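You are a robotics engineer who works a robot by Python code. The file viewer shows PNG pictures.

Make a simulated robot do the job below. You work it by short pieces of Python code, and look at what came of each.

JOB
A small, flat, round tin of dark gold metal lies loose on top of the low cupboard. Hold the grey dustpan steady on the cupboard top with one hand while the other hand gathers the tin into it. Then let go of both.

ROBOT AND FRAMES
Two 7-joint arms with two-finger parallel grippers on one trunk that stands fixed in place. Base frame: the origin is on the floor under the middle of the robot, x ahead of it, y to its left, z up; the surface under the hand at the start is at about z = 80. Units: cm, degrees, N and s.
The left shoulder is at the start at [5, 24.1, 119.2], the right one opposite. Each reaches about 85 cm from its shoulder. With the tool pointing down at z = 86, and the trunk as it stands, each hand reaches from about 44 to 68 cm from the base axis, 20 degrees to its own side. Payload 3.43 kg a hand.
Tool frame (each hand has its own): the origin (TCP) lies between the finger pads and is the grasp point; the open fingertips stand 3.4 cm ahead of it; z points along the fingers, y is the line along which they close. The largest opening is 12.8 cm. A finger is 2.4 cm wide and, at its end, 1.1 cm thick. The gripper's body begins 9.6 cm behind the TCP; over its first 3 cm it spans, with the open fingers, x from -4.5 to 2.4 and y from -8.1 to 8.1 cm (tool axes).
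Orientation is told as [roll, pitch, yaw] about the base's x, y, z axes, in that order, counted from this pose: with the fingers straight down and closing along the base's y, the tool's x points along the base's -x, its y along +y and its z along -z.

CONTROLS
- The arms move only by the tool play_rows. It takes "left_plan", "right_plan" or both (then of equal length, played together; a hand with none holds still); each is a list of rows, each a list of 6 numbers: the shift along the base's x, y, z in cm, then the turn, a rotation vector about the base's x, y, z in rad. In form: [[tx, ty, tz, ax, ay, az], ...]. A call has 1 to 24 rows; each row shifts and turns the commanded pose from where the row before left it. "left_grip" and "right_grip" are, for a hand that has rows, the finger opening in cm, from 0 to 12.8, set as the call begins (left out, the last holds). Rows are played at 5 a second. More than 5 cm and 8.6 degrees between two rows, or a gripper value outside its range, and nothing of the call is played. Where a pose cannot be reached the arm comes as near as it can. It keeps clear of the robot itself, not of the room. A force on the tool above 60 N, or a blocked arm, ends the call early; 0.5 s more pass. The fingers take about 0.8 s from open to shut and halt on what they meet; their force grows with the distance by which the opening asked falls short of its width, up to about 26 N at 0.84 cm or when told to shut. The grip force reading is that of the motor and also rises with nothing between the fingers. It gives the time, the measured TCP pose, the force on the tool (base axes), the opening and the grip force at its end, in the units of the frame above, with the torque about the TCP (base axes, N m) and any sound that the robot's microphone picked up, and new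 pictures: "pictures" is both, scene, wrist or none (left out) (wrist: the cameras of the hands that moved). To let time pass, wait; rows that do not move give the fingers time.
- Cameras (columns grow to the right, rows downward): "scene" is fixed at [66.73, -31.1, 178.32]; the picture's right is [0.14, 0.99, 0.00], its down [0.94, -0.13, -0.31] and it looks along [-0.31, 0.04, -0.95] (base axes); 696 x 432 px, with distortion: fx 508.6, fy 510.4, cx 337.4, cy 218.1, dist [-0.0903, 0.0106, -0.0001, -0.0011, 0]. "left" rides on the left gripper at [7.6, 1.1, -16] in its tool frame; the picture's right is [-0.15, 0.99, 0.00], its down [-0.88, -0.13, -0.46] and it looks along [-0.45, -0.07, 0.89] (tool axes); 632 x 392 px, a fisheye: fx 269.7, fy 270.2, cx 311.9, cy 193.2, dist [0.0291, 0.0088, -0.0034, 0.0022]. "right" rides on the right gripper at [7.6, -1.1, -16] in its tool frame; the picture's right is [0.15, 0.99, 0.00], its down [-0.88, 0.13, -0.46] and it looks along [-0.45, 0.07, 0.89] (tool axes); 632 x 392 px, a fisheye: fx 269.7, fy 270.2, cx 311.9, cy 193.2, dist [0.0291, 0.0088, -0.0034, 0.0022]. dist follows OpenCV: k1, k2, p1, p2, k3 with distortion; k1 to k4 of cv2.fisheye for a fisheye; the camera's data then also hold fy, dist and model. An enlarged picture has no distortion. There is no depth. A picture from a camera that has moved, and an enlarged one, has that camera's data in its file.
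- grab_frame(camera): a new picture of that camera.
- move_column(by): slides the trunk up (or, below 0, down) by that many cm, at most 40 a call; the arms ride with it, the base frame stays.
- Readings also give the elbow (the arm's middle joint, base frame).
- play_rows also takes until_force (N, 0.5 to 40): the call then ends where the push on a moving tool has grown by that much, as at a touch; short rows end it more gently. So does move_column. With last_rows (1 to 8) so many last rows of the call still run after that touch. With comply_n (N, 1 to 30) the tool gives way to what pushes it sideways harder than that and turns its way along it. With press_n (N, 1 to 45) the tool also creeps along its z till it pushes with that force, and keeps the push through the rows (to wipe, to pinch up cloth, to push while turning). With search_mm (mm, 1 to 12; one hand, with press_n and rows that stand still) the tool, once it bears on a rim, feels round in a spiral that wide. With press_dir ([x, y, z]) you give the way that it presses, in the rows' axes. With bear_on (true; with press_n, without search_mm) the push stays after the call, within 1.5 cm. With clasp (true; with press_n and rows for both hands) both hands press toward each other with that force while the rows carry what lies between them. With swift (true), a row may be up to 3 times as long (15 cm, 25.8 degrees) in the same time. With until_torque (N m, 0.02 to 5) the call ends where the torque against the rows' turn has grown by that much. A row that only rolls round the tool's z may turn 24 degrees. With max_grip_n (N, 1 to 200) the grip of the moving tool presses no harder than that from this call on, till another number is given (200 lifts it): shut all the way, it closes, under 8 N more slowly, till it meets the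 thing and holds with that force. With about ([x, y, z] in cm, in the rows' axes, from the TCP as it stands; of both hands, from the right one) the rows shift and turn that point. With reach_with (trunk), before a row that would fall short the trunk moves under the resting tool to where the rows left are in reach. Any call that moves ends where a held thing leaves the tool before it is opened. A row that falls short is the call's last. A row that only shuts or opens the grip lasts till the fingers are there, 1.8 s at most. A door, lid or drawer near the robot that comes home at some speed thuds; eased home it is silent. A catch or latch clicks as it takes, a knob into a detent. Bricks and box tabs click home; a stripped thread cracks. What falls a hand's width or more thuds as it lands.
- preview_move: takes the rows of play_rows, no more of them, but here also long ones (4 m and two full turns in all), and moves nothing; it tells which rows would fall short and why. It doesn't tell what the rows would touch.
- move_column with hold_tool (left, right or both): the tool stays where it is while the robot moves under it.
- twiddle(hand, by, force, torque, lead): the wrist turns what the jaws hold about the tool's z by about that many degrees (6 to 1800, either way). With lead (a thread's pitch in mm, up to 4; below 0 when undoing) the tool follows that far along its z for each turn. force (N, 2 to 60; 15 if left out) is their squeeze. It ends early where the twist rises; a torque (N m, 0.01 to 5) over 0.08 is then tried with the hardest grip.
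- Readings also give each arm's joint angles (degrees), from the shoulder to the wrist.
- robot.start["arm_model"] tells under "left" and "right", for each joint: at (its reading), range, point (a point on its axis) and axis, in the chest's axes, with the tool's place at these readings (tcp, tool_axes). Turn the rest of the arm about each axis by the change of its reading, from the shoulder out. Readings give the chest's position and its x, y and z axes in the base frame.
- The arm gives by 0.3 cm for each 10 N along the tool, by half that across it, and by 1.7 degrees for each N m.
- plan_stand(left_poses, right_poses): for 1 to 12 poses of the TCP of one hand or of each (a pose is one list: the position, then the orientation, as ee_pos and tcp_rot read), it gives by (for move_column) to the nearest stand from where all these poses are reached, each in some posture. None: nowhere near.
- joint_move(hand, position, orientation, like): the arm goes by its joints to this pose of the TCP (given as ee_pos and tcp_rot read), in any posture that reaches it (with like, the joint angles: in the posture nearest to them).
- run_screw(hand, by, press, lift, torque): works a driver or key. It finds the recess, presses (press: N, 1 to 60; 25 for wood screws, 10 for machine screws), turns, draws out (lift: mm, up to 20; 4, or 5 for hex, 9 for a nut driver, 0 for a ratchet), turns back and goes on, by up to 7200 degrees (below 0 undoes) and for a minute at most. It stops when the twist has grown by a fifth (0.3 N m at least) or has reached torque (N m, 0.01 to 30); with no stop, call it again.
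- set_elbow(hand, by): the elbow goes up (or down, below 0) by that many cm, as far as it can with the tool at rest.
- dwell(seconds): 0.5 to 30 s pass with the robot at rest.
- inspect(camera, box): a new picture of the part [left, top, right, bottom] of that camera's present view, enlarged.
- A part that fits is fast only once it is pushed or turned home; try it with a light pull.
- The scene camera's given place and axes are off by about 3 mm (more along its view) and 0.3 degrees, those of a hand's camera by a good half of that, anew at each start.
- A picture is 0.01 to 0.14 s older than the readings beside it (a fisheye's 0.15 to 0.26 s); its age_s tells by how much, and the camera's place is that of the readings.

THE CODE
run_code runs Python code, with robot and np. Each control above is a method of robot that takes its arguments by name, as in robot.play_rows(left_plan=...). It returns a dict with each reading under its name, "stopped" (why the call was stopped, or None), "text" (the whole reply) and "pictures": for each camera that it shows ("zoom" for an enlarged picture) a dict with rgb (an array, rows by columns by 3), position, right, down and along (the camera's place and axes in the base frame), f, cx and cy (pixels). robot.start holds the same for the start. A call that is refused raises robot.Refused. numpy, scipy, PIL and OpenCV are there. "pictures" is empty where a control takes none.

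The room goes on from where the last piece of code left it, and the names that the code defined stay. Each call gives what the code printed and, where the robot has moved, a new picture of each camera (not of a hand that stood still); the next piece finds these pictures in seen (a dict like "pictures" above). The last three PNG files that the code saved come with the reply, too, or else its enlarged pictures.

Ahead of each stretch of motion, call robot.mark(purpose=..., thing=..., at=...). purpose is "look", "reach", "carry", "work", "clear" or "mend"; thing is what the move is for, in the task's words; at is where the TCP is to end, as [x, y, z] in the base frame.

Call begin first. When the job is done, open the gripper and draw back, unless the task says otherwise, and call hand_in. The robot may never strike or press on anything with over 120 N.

Request:
begin()

```text
The code runs in /workdir/runs/start0.
clock: 0.0
left_ee_pos: [37.04, -4.03, 112.6]
left_tcp_rot: [0.0, 0.0, 0.1]
left_force: [0.0, 0.0, 0.1]
left_torque: [0.03, -0.01, 0.01]
left_opening: 12.81
left_grip_force: 0.0
left_joint angles: [118.1, 6.3, -90.1, 90.0, 117.9, -92.8, 84.4]
left_elbow: [32.55, 25.54, 133.75]
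right_ee_pos: [33.96, -50.6, 107.72]
right_tcp_rot: [-0.1, -0.1, 0.1]
right_force: [0.2, 0.0, -0.4]
right_torque: [0.02, -0.02, 0.0]
right_opening: 12.82
right_grip_force: 0.0
right_joint angles: [96.3, -7.8, 73.6, 102.8, 79.8, 105.3, 82.7]
right_elbow: [35.94, -21.89, 123.2]
trunk travel left (down, up): [-36.3, 3.8]
chest position: [-0.01, 0.05, 119.11]
chest axes: [[1.0, 0.0, 0.0], [0.0, 1.0, 0.0], [0.0, 0.0, 1.0]]
at 0 s; pictures: scene, right, left
```

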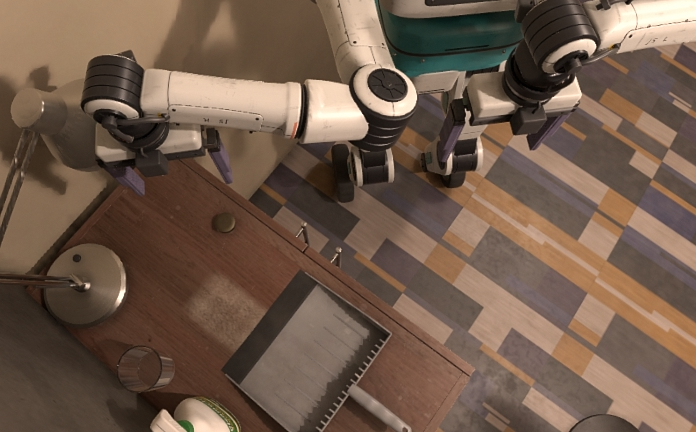

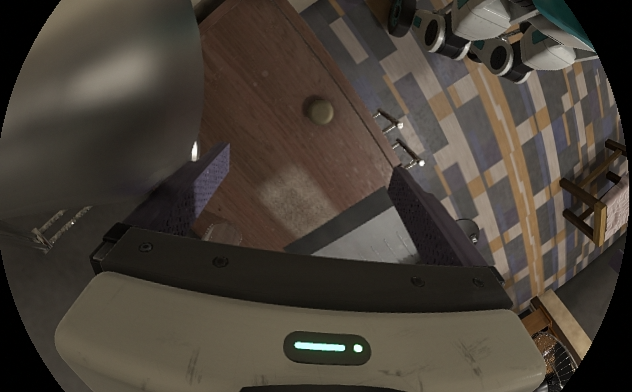

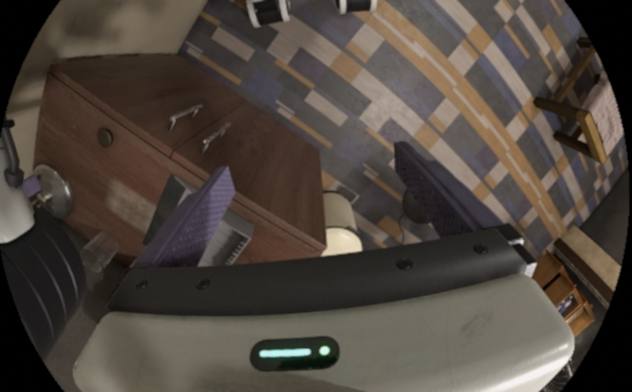

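```python
import numpy as np, cv2
from PIL import Image
s=robot.start
print(s.keys())
for k,v in s['pictures'].items():
    print(k,{a:b for a,b in v.items() if a!='rgb'})
print(s['arm_model'])
r=robot.inspect(camera='scene',box=[180,170,480,432]); z1=r['pictures']['zoom']; print({a:b for a,b in z1.items() if a!='rgb'}, z1['rgb'].shape)
Image.fromarray(z1['rgb']).save('a.png')
Image.fromarray(s['pictures']['scene']['rgb']).resize((1392,864),Image.LANCZOS).save('b.png')
Image.fromarray(s['pictures']['right']['rgb']).resize((1264,784),Image.LANCZOS).save('c.png')
```

```text
dict_keys(['stopped', 'text', 'clock', 'left_ee_pos', 'left_tcp_rot', 'left_force', 'left_torque', 'left_opening', 'left_grip_force', 'left_joint angles', 'left_elbow', 'right_ee_pos', 'right_tcp_rot', 'right_force', 'right_torque', 'right_opening', 'right_grip_force', 'right_joint angles', 'right_elbow', 'trunk travel left (down, up)', 'chest position', 'chest axes', 'pictures', 'arm_model'])
scene {'position': array([ 66.73, -31.1 , 178.32]), 'right': array([0.141, 0.99 , 0.   ]), 'down': array([ 0.9418, -0.1341, -0.3083]), 'along': array([-0.3053,  0.0435, -0.9513]), 'f': 508.6, 'cx': 337.4, 'cy': 218.1, 'fy': 510.4, 'dist': array([-0.0903,  0.0106, -0.0001, -0.0011,  0.    ]), 'model': 'radial', 'age_s': 0.046}
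right {'position': array([ 26.56, -51.84, 123.74]), 'right': array([-1.481e-01,  9.890e-01, -5.000e-04]), 'down': array([0.8802, 0.132 , 0.4558]), 'along': array([ 0.4509,  0.0671, -0.8901]), 'f': 269.7, 'cx': 311.9, 'cy': 193.2, 'fy': 270.2, 'dist': array([ 0.0291,  0.0088, -0.0034,  0.0022]), 'model': 'fisheye', 'age_s': 0.178}
left {'position': array([ 29.53,  -2.89, 128.57]), 'right': array([ 0.1455,  0.9893, -0.0011]), 'down': array([ 0.8809, -0.129 ,  0.4553]), 'along': array([ 0.4503, -0.0672, -0.8903]), 'f': 269.7, 'cx': 311.9, 'cy': 193.2, 'fy': 270.2, 'dist': array([ 0.0291,  0.0088, -0.0034,  0.0022]), 'model': 'fisheye', 'age_s': 0.217}
{'left': {'at': [118.08, 6.27, -90.11, 90.02, 117.94, -92.84, 84.43], 'range': [[-66.0, 170.0], [-23.0, 147.0], [-147.0, 147.0], [2.0, 144.0], [-164.0, 164.0], [-115.0, 115.0], [-172.0, 172.0]], 'point': [[5.0, 17.68, 0.0], [5.0, 24.12, 0.0], [13.16, 25.13, 4.35], [32.38, 25.51, 14.6], [35.07, 16.19, 16.02], [37.04, -4.09, 17.03], [37.04, -4.09, 11.53]], 'axis': [[0.0, -1.0, 0.0], [-0.4707, 0.0, 0.8823], [-0.877, -0.1092, -0.4679], [0.4705, 0.0018, -0.8824], [-0.0969, 0.9941, -0.0496], [-0.9953, -0.097, 0.0], [0.0, 0.0001, 1.0]], 'slides': [False, False, False, False, False, False, False], 'tcp': [37.04, -4.09, -6.57], 'tool_axes': [[-1.0, 0.0, 0.0], [0.0, 1.0, -0.0001], [0.0, -0.0001, -1.0]]}, 'right': {'at': [96.3, -7.8, 73.55, 102.78, 79.77, 105.26, 82.68], 'range': [[-66.0, 170.0], [-23.0, 147.0], [-147.0, 147.0], [2.0, 144.0], [-164.0, 164.0], [-115.0, 115.0], [-172.0, 172.0]], 'point': [[5.0, -17.67, 0.0], [5.0, -24.11, 0.0], [14.16, -22.85, 1.01], [35.72, -21.81, 3.96], [36.52, -31.15, 6.84], [34.03, -50.66, 12.24], [34.03, -50.67, 6.74]], 'axis': [[0.0, -1.0, 0.0], [0.1098, 0.0, -0.994], [0.9848, 0.1358, 0.1088], [0.1435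, -0.2805, -0.9491], [-0.1218, -0.9567, 0.2643], [0.992, -0.1263, 0.0002], [0.0001, -0.0011, -1.0]], 'slides': [False, False, False, False, False, False, False], 'tcp': [34.03, -50.69, -11.36], 'tool_axes': [[-1.0, -0.0012, -0.0001], [-0.0012, 1.0, -0.0011], [0.0001, -0.0011, -1.0]]}}
{'position': array([ 66.73, -31.1 , 178.32]), 'right': array([0.141, 0.99 , 0.   ]), 'down': array([ 0.9418, -0.1341, -0.3083]), 'along': array([-0.3053,  0.0435, -0.9513]), 'f': 827.7, 'cx': 360.0, 'cy': 78.6, 'age_s': 0.046} (434, 696, 3)
at 0 s; pictures: a.png, b.png, c.png
```

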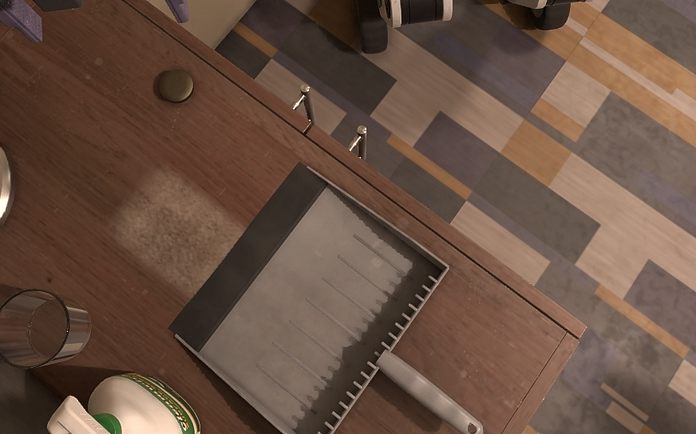

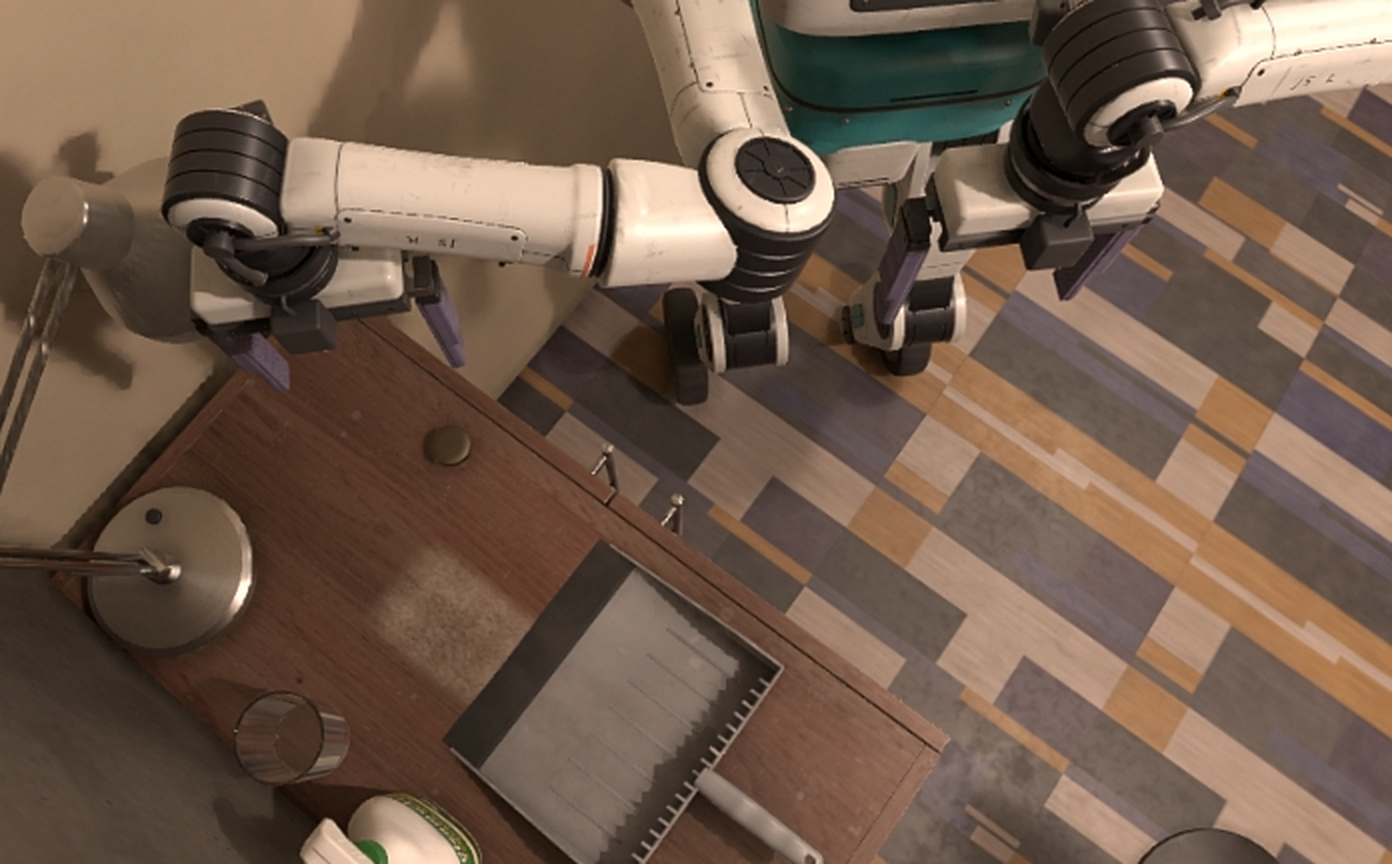

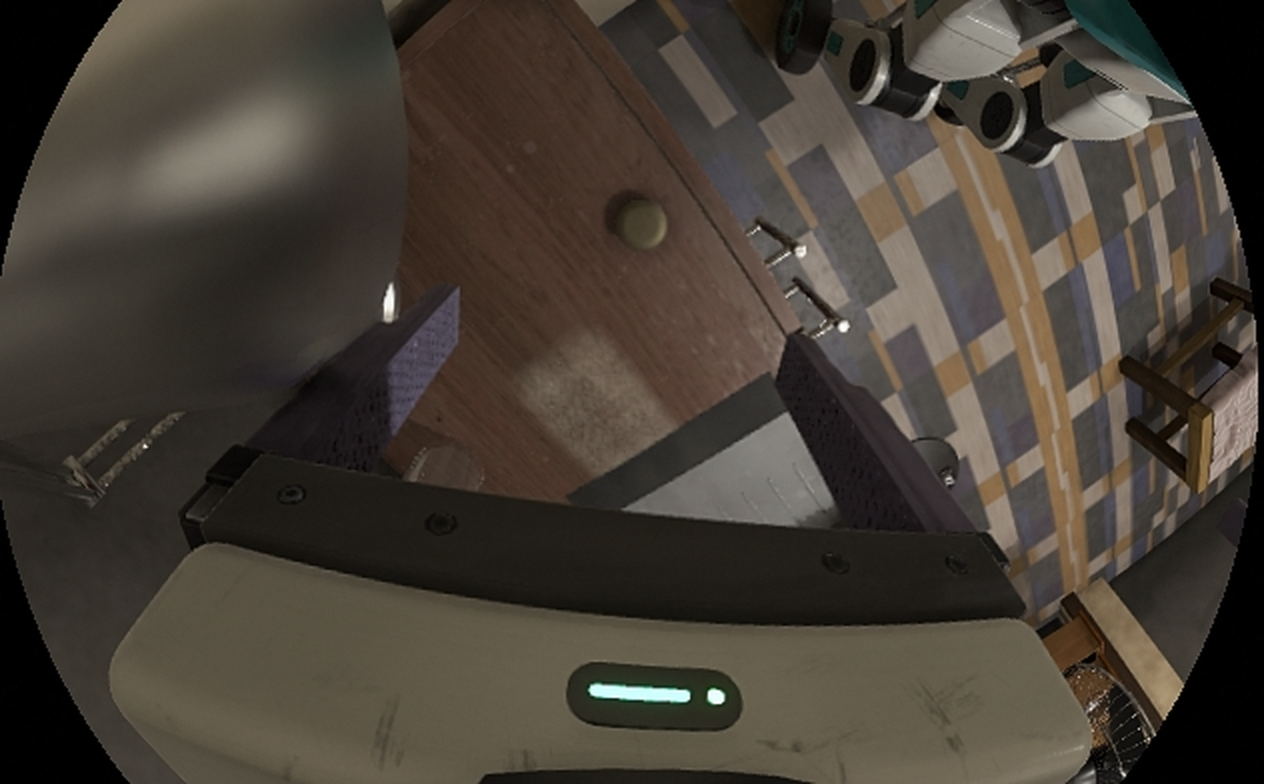

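```python
def ray(p,u,v):
    f=p['f'];fy=p.get('fy',f)
    K=np.array([[f,0,p['cx']],[0,fy,p['cy']],[0,0,1.]])
    pt=np.array([[[u,v]]],float)
    m=p.get('model')
    if m=='fisheye': xy=cv2.fisheye.undistortPoints(pt,K,np.array(p['dist'],float))[0,0]
    elif m=='radial': xy=cv2.undistortPoints(pt,K,np.array(p['dist'],float))[0,0]
    else: xy=np.array([(u-p['cx'])/f,(v-p['cy'])/fy])
    d=xy[0]*np.array(p['right'])+xy[1]*np.array(p['down'])+np.array(p['along'])
    return np.array(p['position'],float),d/np.linalg.norm(d)
def onz(p,u,v,z):
    o,d=ray(p,u,v); return o+d*(z-o[2])/d[2]
def proj(p,X):
    X=np.atleast_2d(np.array(X,float))-p['position']
    c=np.stack([X@p['right'],X@p['down'],X@p['along']],1)
    f=p['f'];fy=p.get('fy',f)
    K=np.array([[f,0,p['cx']],[0,fy,p['cy']],[0,0,1.]])
    m=p.get('model')
    if m=='fisheye': return cv2.fisheye.projectPoints(c[:,None,:],np.zeros(3),np.zeros(3),K,np.array(p['dist'],float))[0][:,0]
    return cv2.projectPoints(c[:,None,:],np.zeros(3),np.zeros(3),K,np.array(p['dist'],float) if m=='radial' else np.zeros(5))[0][:,0]
def tri(*obs):
    A=np.zeros((3,3));b=np.zeros(3);R=[]
    for p,u,v in obs:
        o,d=ray(p,u,v);M=np.eye(3)-np.outer(d,d);A+=M;b+=M@o;R.append((o,M))
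    X=np.linalg.solve(A,b)
    return X.round(2),[round(float(np.linalg.norm(M@(X-o))),2) for o,M in R]
S0=s['pictures']['scene'];R0=s['pictures']['right'];L0=s['pictures']['left']
def zoom(cam,box,name=None,scale=1):
    z=robot.inspect(camera=cam,box=box)['pictures']['zoom']
    if name:
        im=Image.fromarray(z['rgb'])
        if scale!=1: im=im.resize((im.width*scale,im.height*scale),Image.LANCZOS)
        im.save(name)
    return z
print('tin',tri((S0,224,222),(R0,320.5,111.5),(L0,105,137)))
print('pan corner',tri((S0,222.5,371),(R0,283,248),(L0,143,243)))
print('pan corner',tri((S0,300.5,269.5),(R0,385,186),(L0,171,175)))
zs=zoom('scene',[190,195,270,250],'a.png')
zr=zoom('right',[280,85,360,135],'b.png')
zl=zoom('left',[65,112,145,162],'c.png')
```

```text
tin (array([ 33.45, -49.31,  81.02]), [0.33, 0.27, 0.23])
pan corner (array([ 61.99, -52.31,  80.12]), [0.24, 0.28, 0.1])
pan corner (array([ 45.04, -35.4 ,  80.48]), [0.31, 0.24, 0.25])
at 0 s; pictures: a.png, b.png, c.png
```

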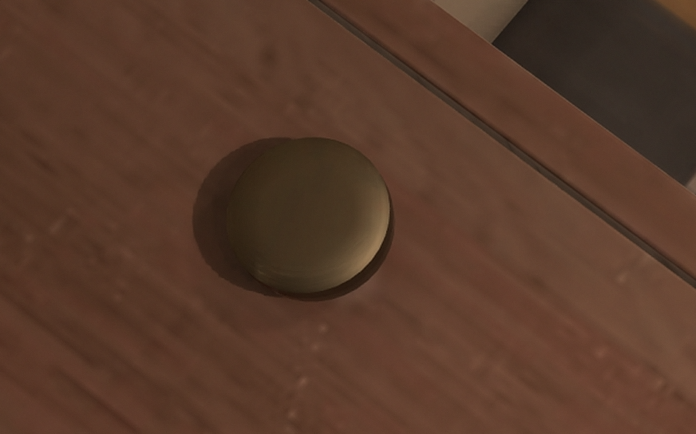

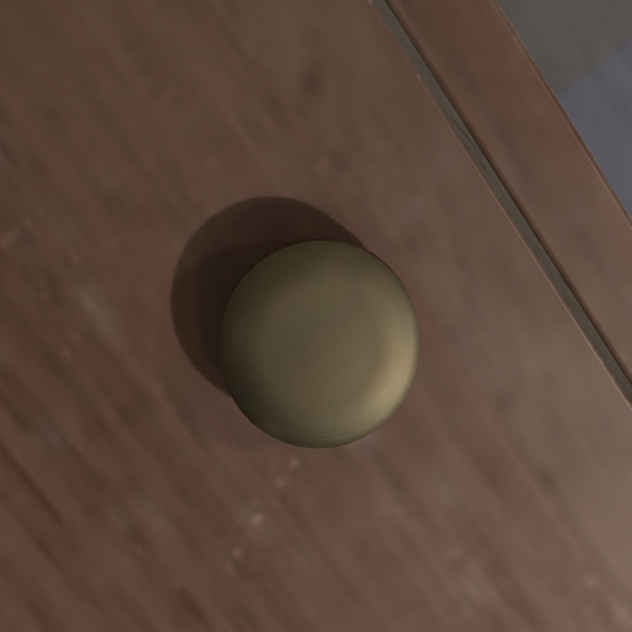

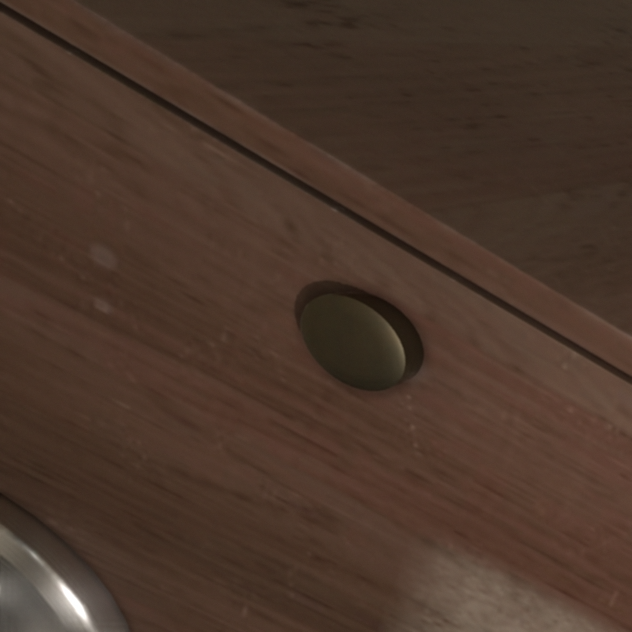

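```python
print('tin',tri((zs,309,215),(zr,320,343),(zl,353,341)))
print('spot',tri((zs,320,329),(zr,294,464),(zl,409,398)))
print(zs['f'],zr['f'],zl['f'])
for z,w in ((zs,161),(zr,200)):
    X=np.array([33.45,-49.3,81])-z['position']; print(w/z['f']*(X@z['along']))
zs2=zoom('scene',[210,260,430,432],'a.png',2)
zl2=zoom('left',[130,160,270,280],'b.png',2)
zr2=zoom('right',[270,170,430,280],'c.png',2)
```

```text
tin (array([ 33.56, -49.2 ,  81.48]), [0.24, 0.23, 0.12])
spot (array([ 36.33, -49.29,  80.41]), [0.27, 0.21, 0.2])
3995.5 2010.5 1086.9
4.108076886497309
4.110421188759015
at 0 s; pictures: a.png, b.png, c.png
```

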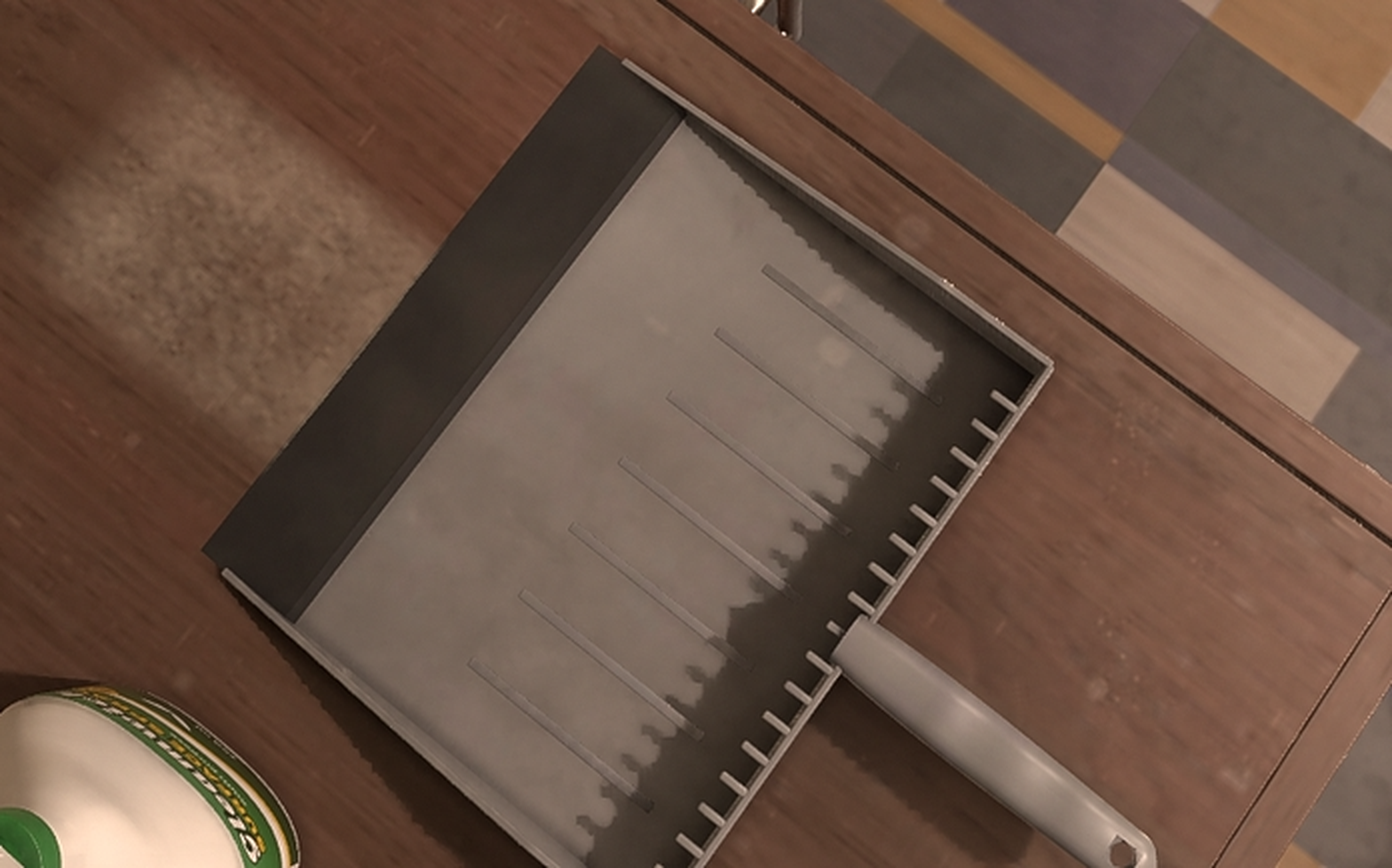

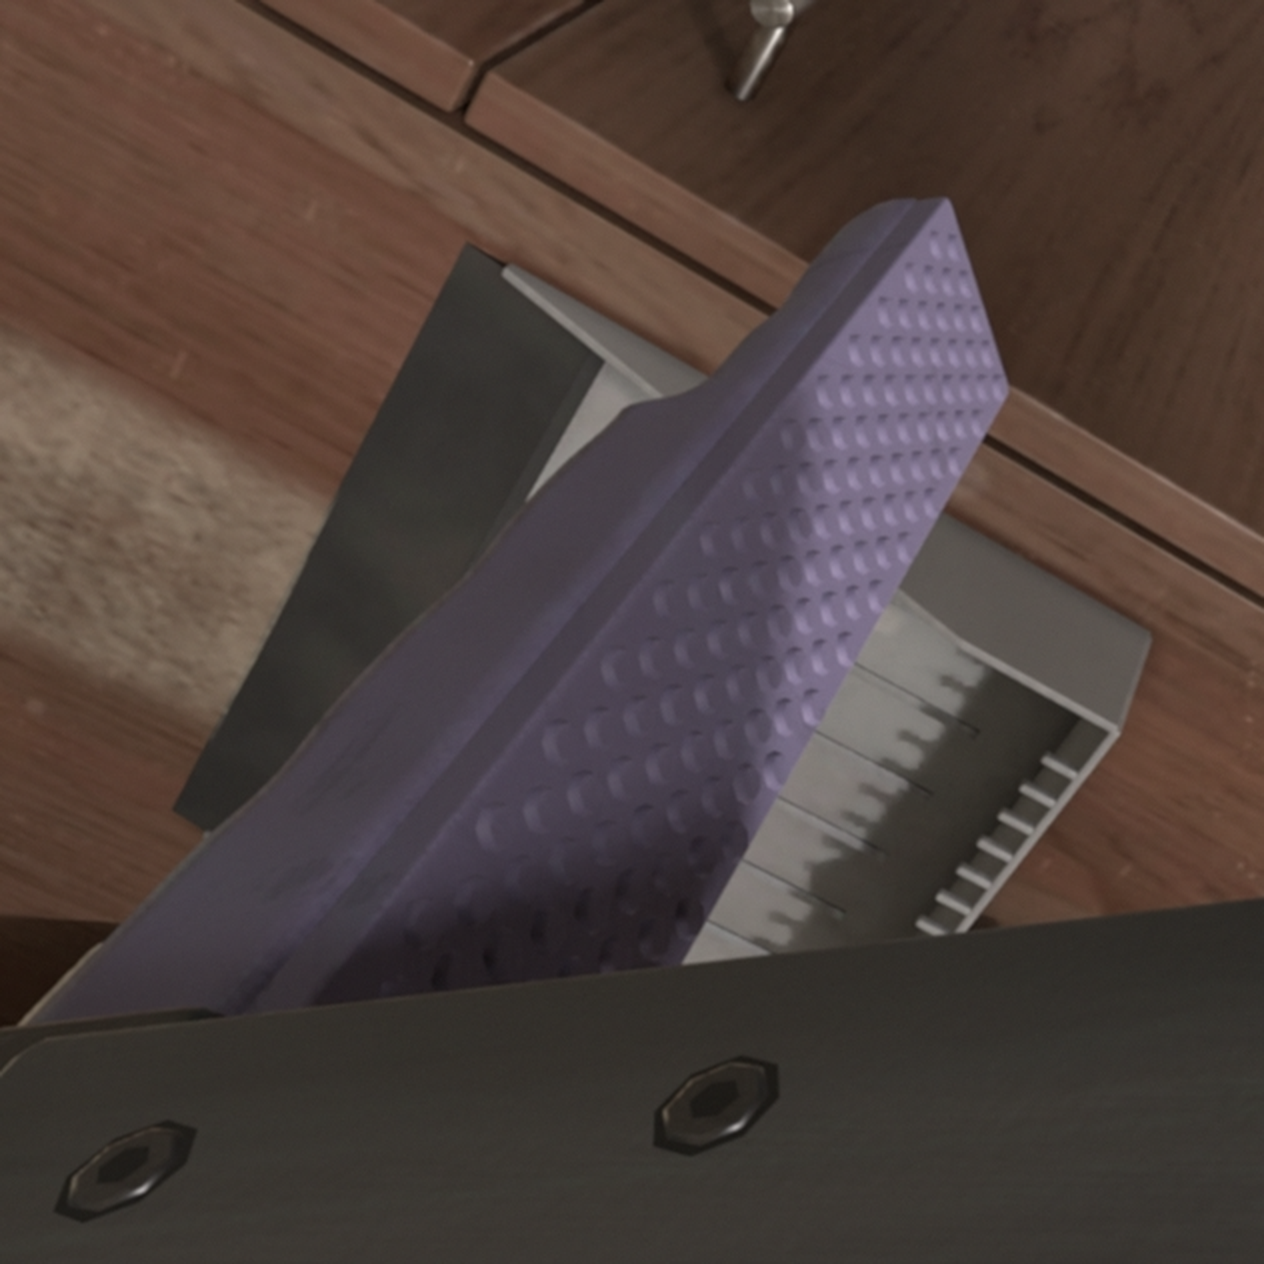

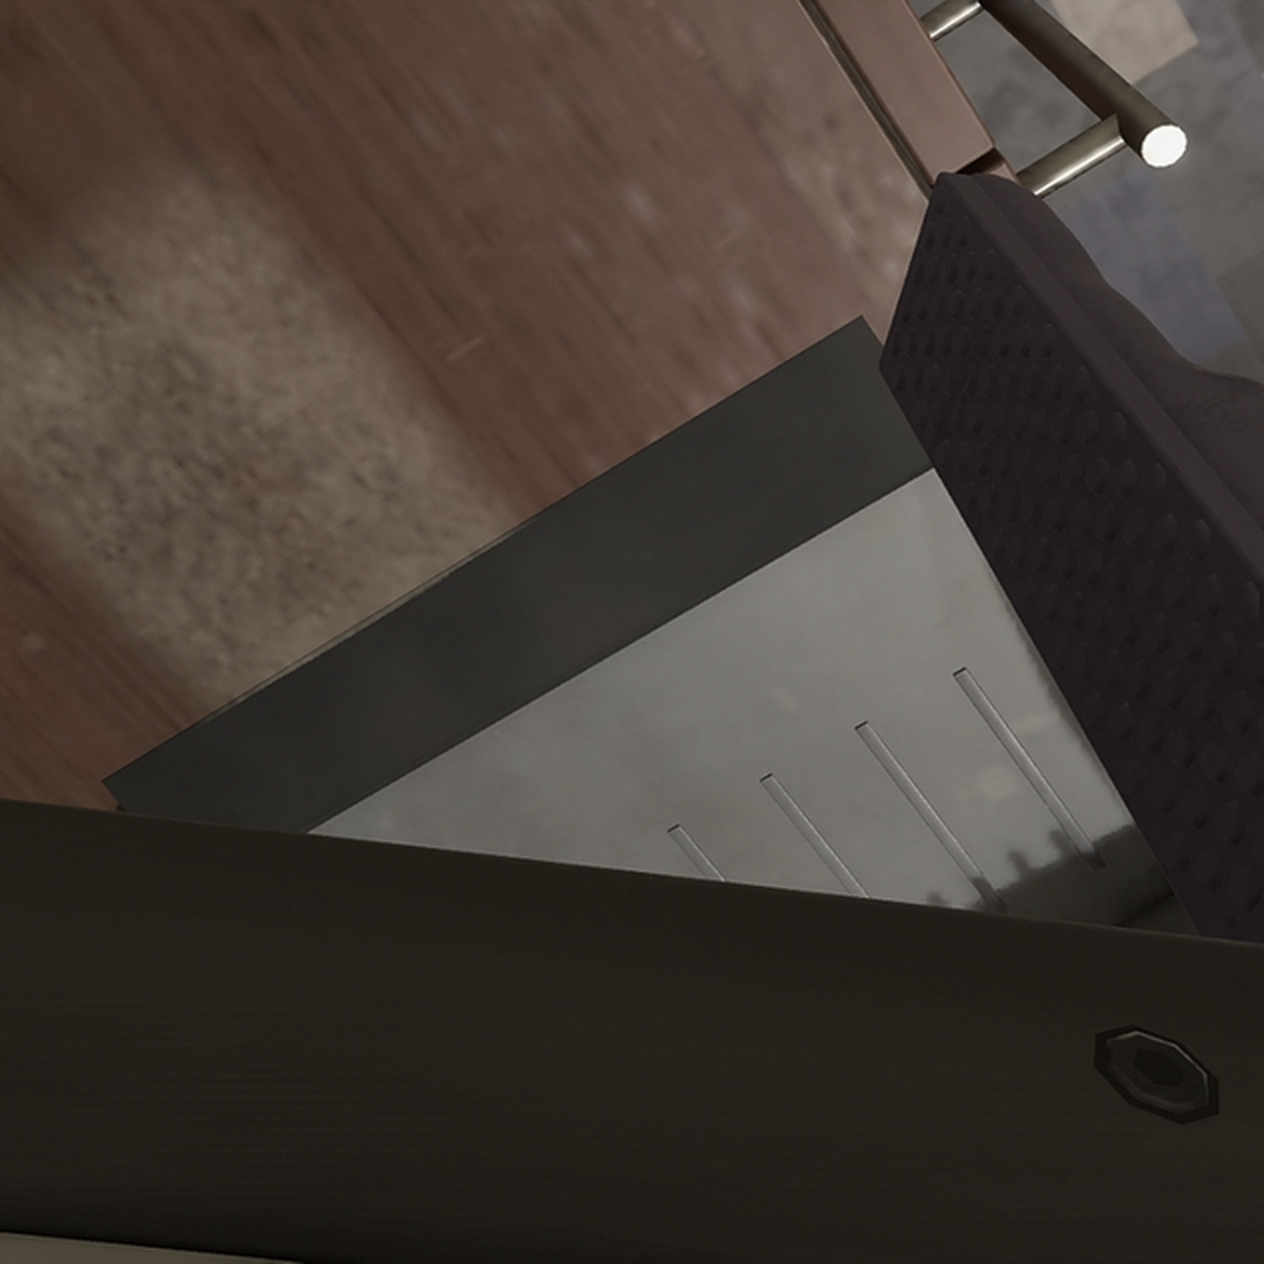

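```python
def h(p,u,v): return (p,u/2-.25,v/2-.25)
print('lip near',tri(h(zs2,599,45),h(zl2,467,242),h(zr2,862,316)), tri(h(zl2,467,242),h(zr2,862,316)))
print('lip far',tri(h(zs2,201,550),h(zl2,173,808),h(zr2,102,781)), tri(h(zl2,173,808),h(zr2,102,781)))
print('lip inner near',tri(h(zs2,684,121),h(zl2,604,362)))
print('back top near',tri(h(zs2,1052,366),h(zl2,1116,731)))
print('tooth1',tri(h(zs2,993,394),h(zl2,1044,762)))
print('tooth7',tri(h(zs2,872,566),h(zl2,919,923)))
print('rib1 start',tri(h(zs2,765,268),h(zr2,959,670)))
print('rib1 end',tri(h(zs2,940,402),h(zr2,1098,867),h(zl2,977,731)))
print('scratch',tri(h(zs2,366,135),h(zr2,463,349),h(zl2,179,364)))
print('back bottom', onz(*h(zl2,1151,636),80.3))
for z in (84,85,86,87,88,89):
    print(z,'handle root',onz(*h(zs2,850,640),z).round(1),'hole',onz(*h(zs2,1123,851),z).round(1))
for n,(u,v) in dict(cornerFL=(474,370),cornerBack=(25,289),lampbase=(85,285),glass=(152,368),bottle=(205,420),front=(249,200),front2=(183,160)).items():
    print(n,onz(S0,u,v,80.3).round(1))
zs3=zoom('scene',[0,30,260,220],'a.png',2)
zl3=zoom('left',[0,90,140,300],'b.png',2)
zs4=zoom('scene',[0,230,300,432],'c.png',2)
```

```text
lip near (array([ 44.87, -35.45,  80.29]), [0.26, 0.15, 0.24]) (array([ 45.1 , -35.54,  79.98]), [0.04, 0.04])
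lip far (array([ 61.83, -52.43,  80.38]), [0.21, 0.21, 0.21]) (array([ 62.21, -52.63,  80.01]), [0.01, 0.01])
lip inner near (array([ 48.41, -32.33,  81.47]), [0.1, 0.1])
back top near (array([ 59.9 , -20.17,  85.18]), [0.12, 0.12])
tooth1 (array([ 60.6 , -22.44,  85.23]), [0.15, 0.15])
tooth7 (array([ 65.86, -27.69,  85.16]), [0.13, 0.13])
rib1 start (array([ 54.43, -30.24,  80.77]), [0.22, 0.22])
rib1 end (array([ 60.42, -24.82,  82.19]), [0.53, 0.88, 0.91])
scratch (array([ 47.18, -44.94,  80.33]), [0.27, 0.25, 0.2])
back bottom [ 60.11599711 -20.0827398   80.3       ]
84 handle root [ 68.2 -28.9  84. ] hole [ 76.4 -20.6  84. ]
85 handle root [ 68.1 -28.9  85. ] hole [ 76.3 -20.7  85. ]
86 handle root [ 68.1 -29.   86. ] hole [ 76.2 -20.8  86. ]
87 handle root [ 68.1 -29.   87. ] hole [ 76.1 -20.9  87. ]
88 handle root [ 68.1 -29.   88. ] hole [ 76. -21.  88.]
89 handle root [ 68.1 -29.   89. ] hole [ 75.9 -21.1  89. ]
cornerFL [68.4 -5.5 80.3]
cornerBack [ 41.2 -90.7  80.3]
lampbase [ 42.  -78.2  80.3]
glass [ 59.6 -65.3  80.3]
bottle [ 70.1 -56.   80.3]
front [ 28.9 -44.   80.3]
front2 [ 17.9 -57.2  80.3]
at 0 s; pictures: a.png, b.png, c.png
```

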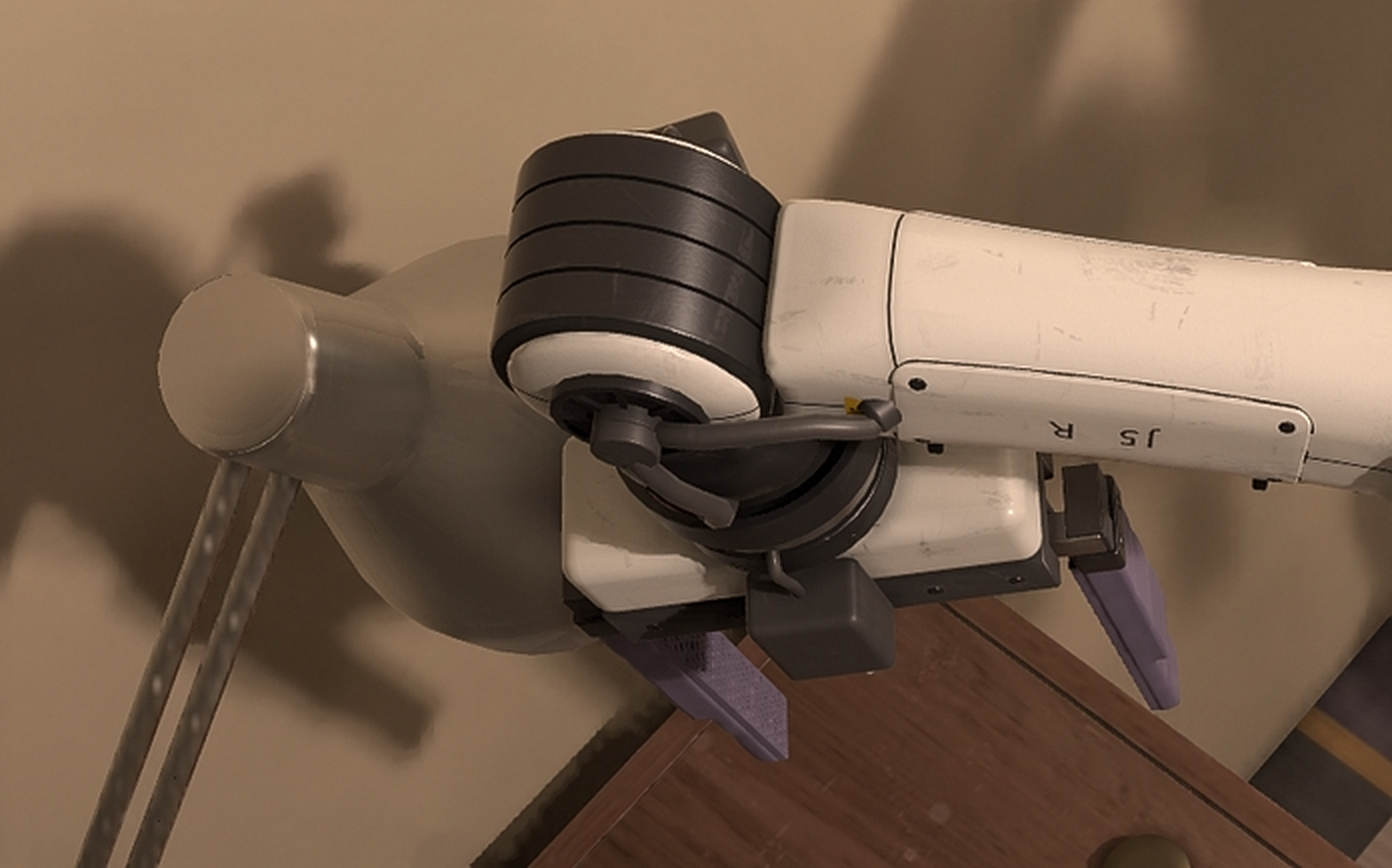

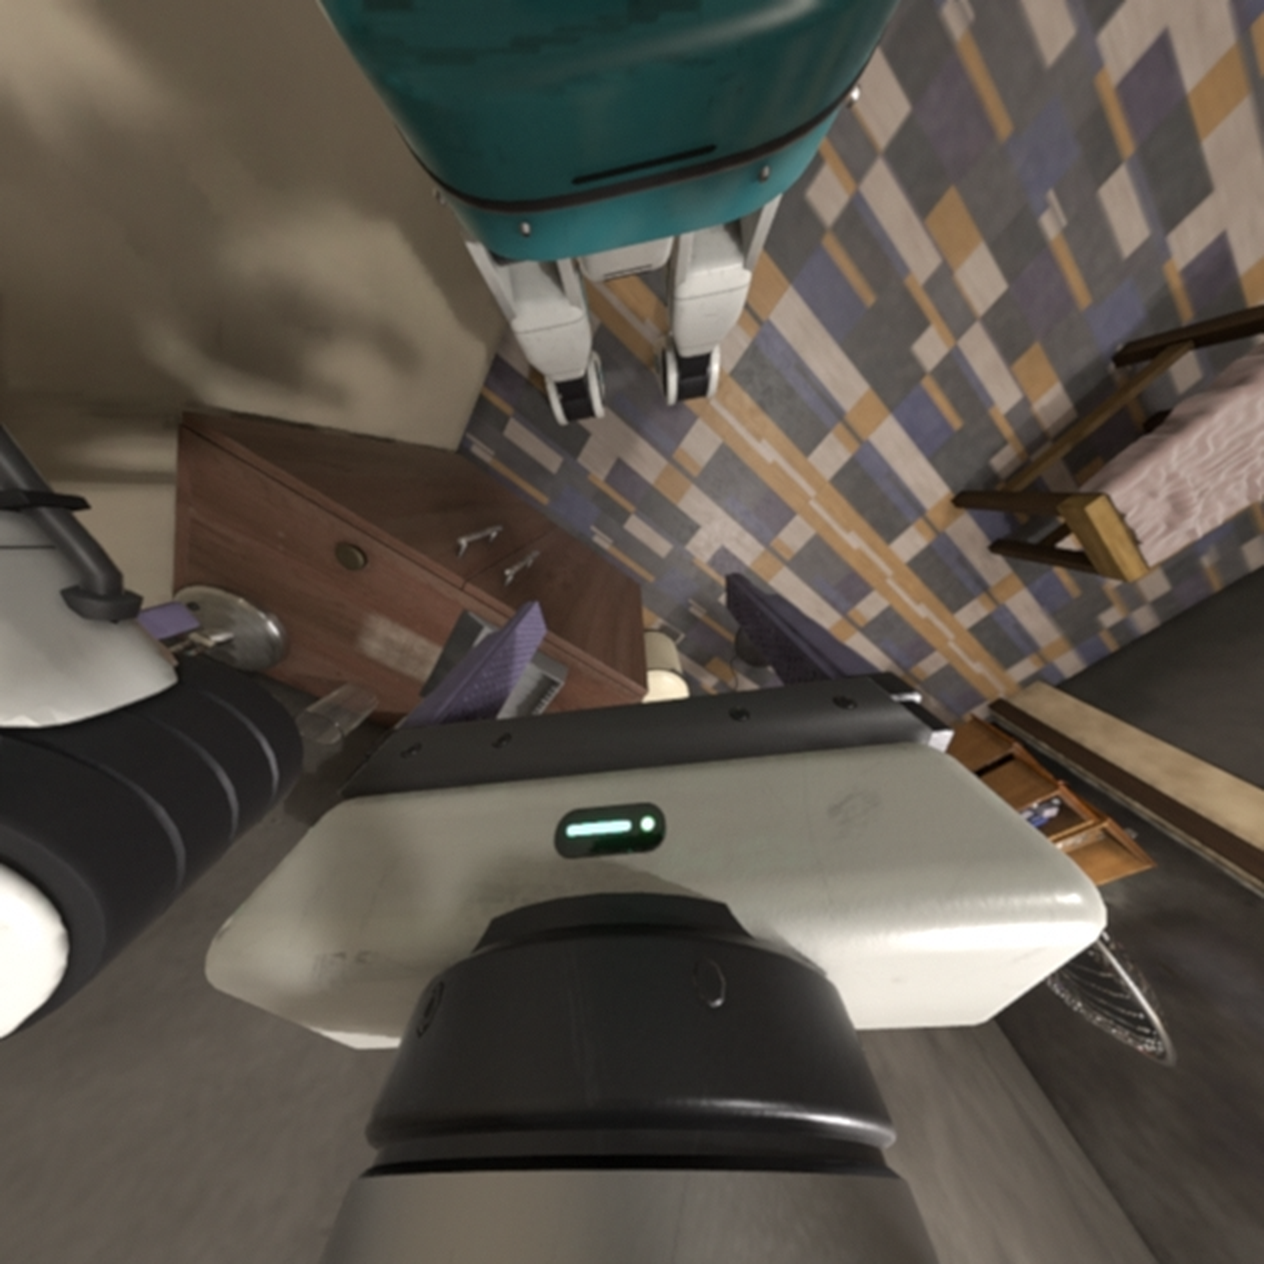

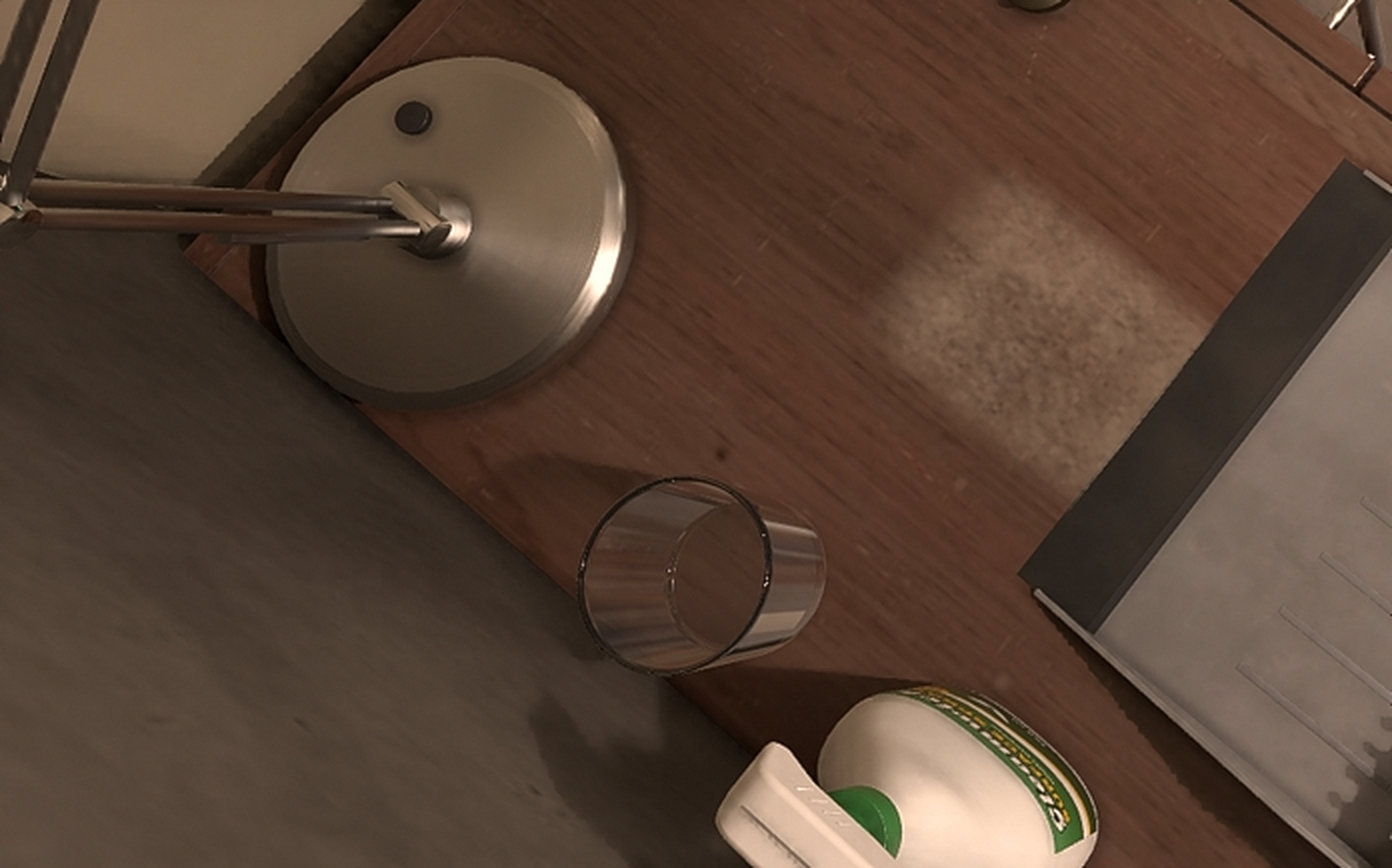

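```python
from scipy.optimize import least_squares
from scipy.spatial.transform import Rotation as Rot
obs=[h(zs3,*q) for q in [(490,237),(430,255),(380,280),(320,510),(370,590),(440,632),(540,654),(580,647)]]+[h(R0,*q) for q in [(385,10),(402,80),(407,160),(405,240),(395,315),(300,385),(200,408)]]
RY=[ray(*o) for o in obs]
def res(x): return [np.linalg.norm(np.cross(x[:3]-o,d))-x[3] for o,d in RY]
f=least_squares(res,[33,-66,110,8]);print('shade sphere',f.x.round(1),np.round(f.fun,1))
for z in (110,115,120,125,130): print(z,onz(*h(zs3,238,363),z).round(1))
for z in (100,105,110,115):
    print(z,[onz(*h(R0,*q),z)[:2].round(1).tolist() for q in [(385,10),(402,80),(407,160),(405,240),(395,315)]], onz(*h(zs3,540,654),z).round(1), onz(*h(zs3,490,237),z).round(1))
U=np.array([1,1,0])/2**.5;V=np.array([1,-1,0])/2**.5;Z=np.array([0,0,1.])
def P(u,v,z): return u*U+v*V+z*Z
def uv(X): X=np.array(X);return np.round([X@U,X@V,X[2]],2)
for name,pos in (('handle',P(33,68.7,85.5)),('wall',P(27.7,60.3,84.5))):
    for tilt in (30,40,45,50,55,60,75):
        r=robot.plan_stand(left_poses=[list(pos)+[0,-tilt,-45]])
        print(name,tilt,r['text'])
```

```text
shade sphere [ 27.3 -62.1 114.3   6.3] [ 0.4  0.1 -0.  -0.3 -0.   0.   0.2  0.2 -0.3 -0.3 -0.3  0.1  0.6  0.1
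 -0.6]
110 [ 19.8 -73.9 110. ]
115 [ 23.2 -70.8 115. ]
120 [ 26.7 -67.7 120. ]
125 [ 30.1 -64.5 125. ]
130 [ 33.5 -61.4 130. ]
100 [[22.1, -63.0], [25.2, -61.8], [28.8, -61.3], [32.5, -61.2], [36.3, -61.8]] [ 27.4 -68.1 100. ] [  8.4 -70.3 100. ]
105 [[23.0, -60.6], [25.5, -59.7], [28.3, -59.3], [31.3, -59.3], [34.3, -59.7]] [ 29.9 -65.7 105. ] [ 12.1 -67.8 105. ]
110 [[24.0, -58.3], [25.8, -57.6], [27.9, -57.3], [30.0, -57.3], [32.2, -57.6]] [ 32.5 -63.3 110. ] [ 15.9 -65.3 110. ]
115 [[24.9, -55.9], [26.1, -55.5], [27.4, -55.3], [28.8, -55.3], [30.2, -55.5]] [ 35. -61. 115.] [ 19.6 -62.8 115. ]
handle 30 by: None
handle 40 by: None
handle 45 by: None
handle 50 by: None
handle 55 by: None
handle 60 by: None
handle 75 by: None
wall 30 by: None
wall 40 by: None
wall 45 by: -20.0
wall 50 by: -20.0
wall 55 by: -20.0
wall 60 by: -20.0
wall 75 by: -30.0
at 0 s; pictures: scene
```

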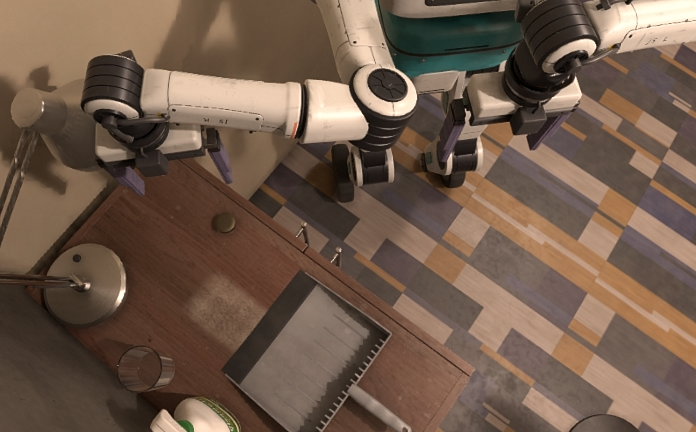

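```python
zr3=zoom('right',[0,0,330,300],'a.png',2)
zs5=zoom('scene',[285,258,345,300],'b.png',2)
zl5=zoom('left',[160,168,200,205],'c.png',2)
```

```text
at 0 s; pictures: a.png, b.png, c.png
```

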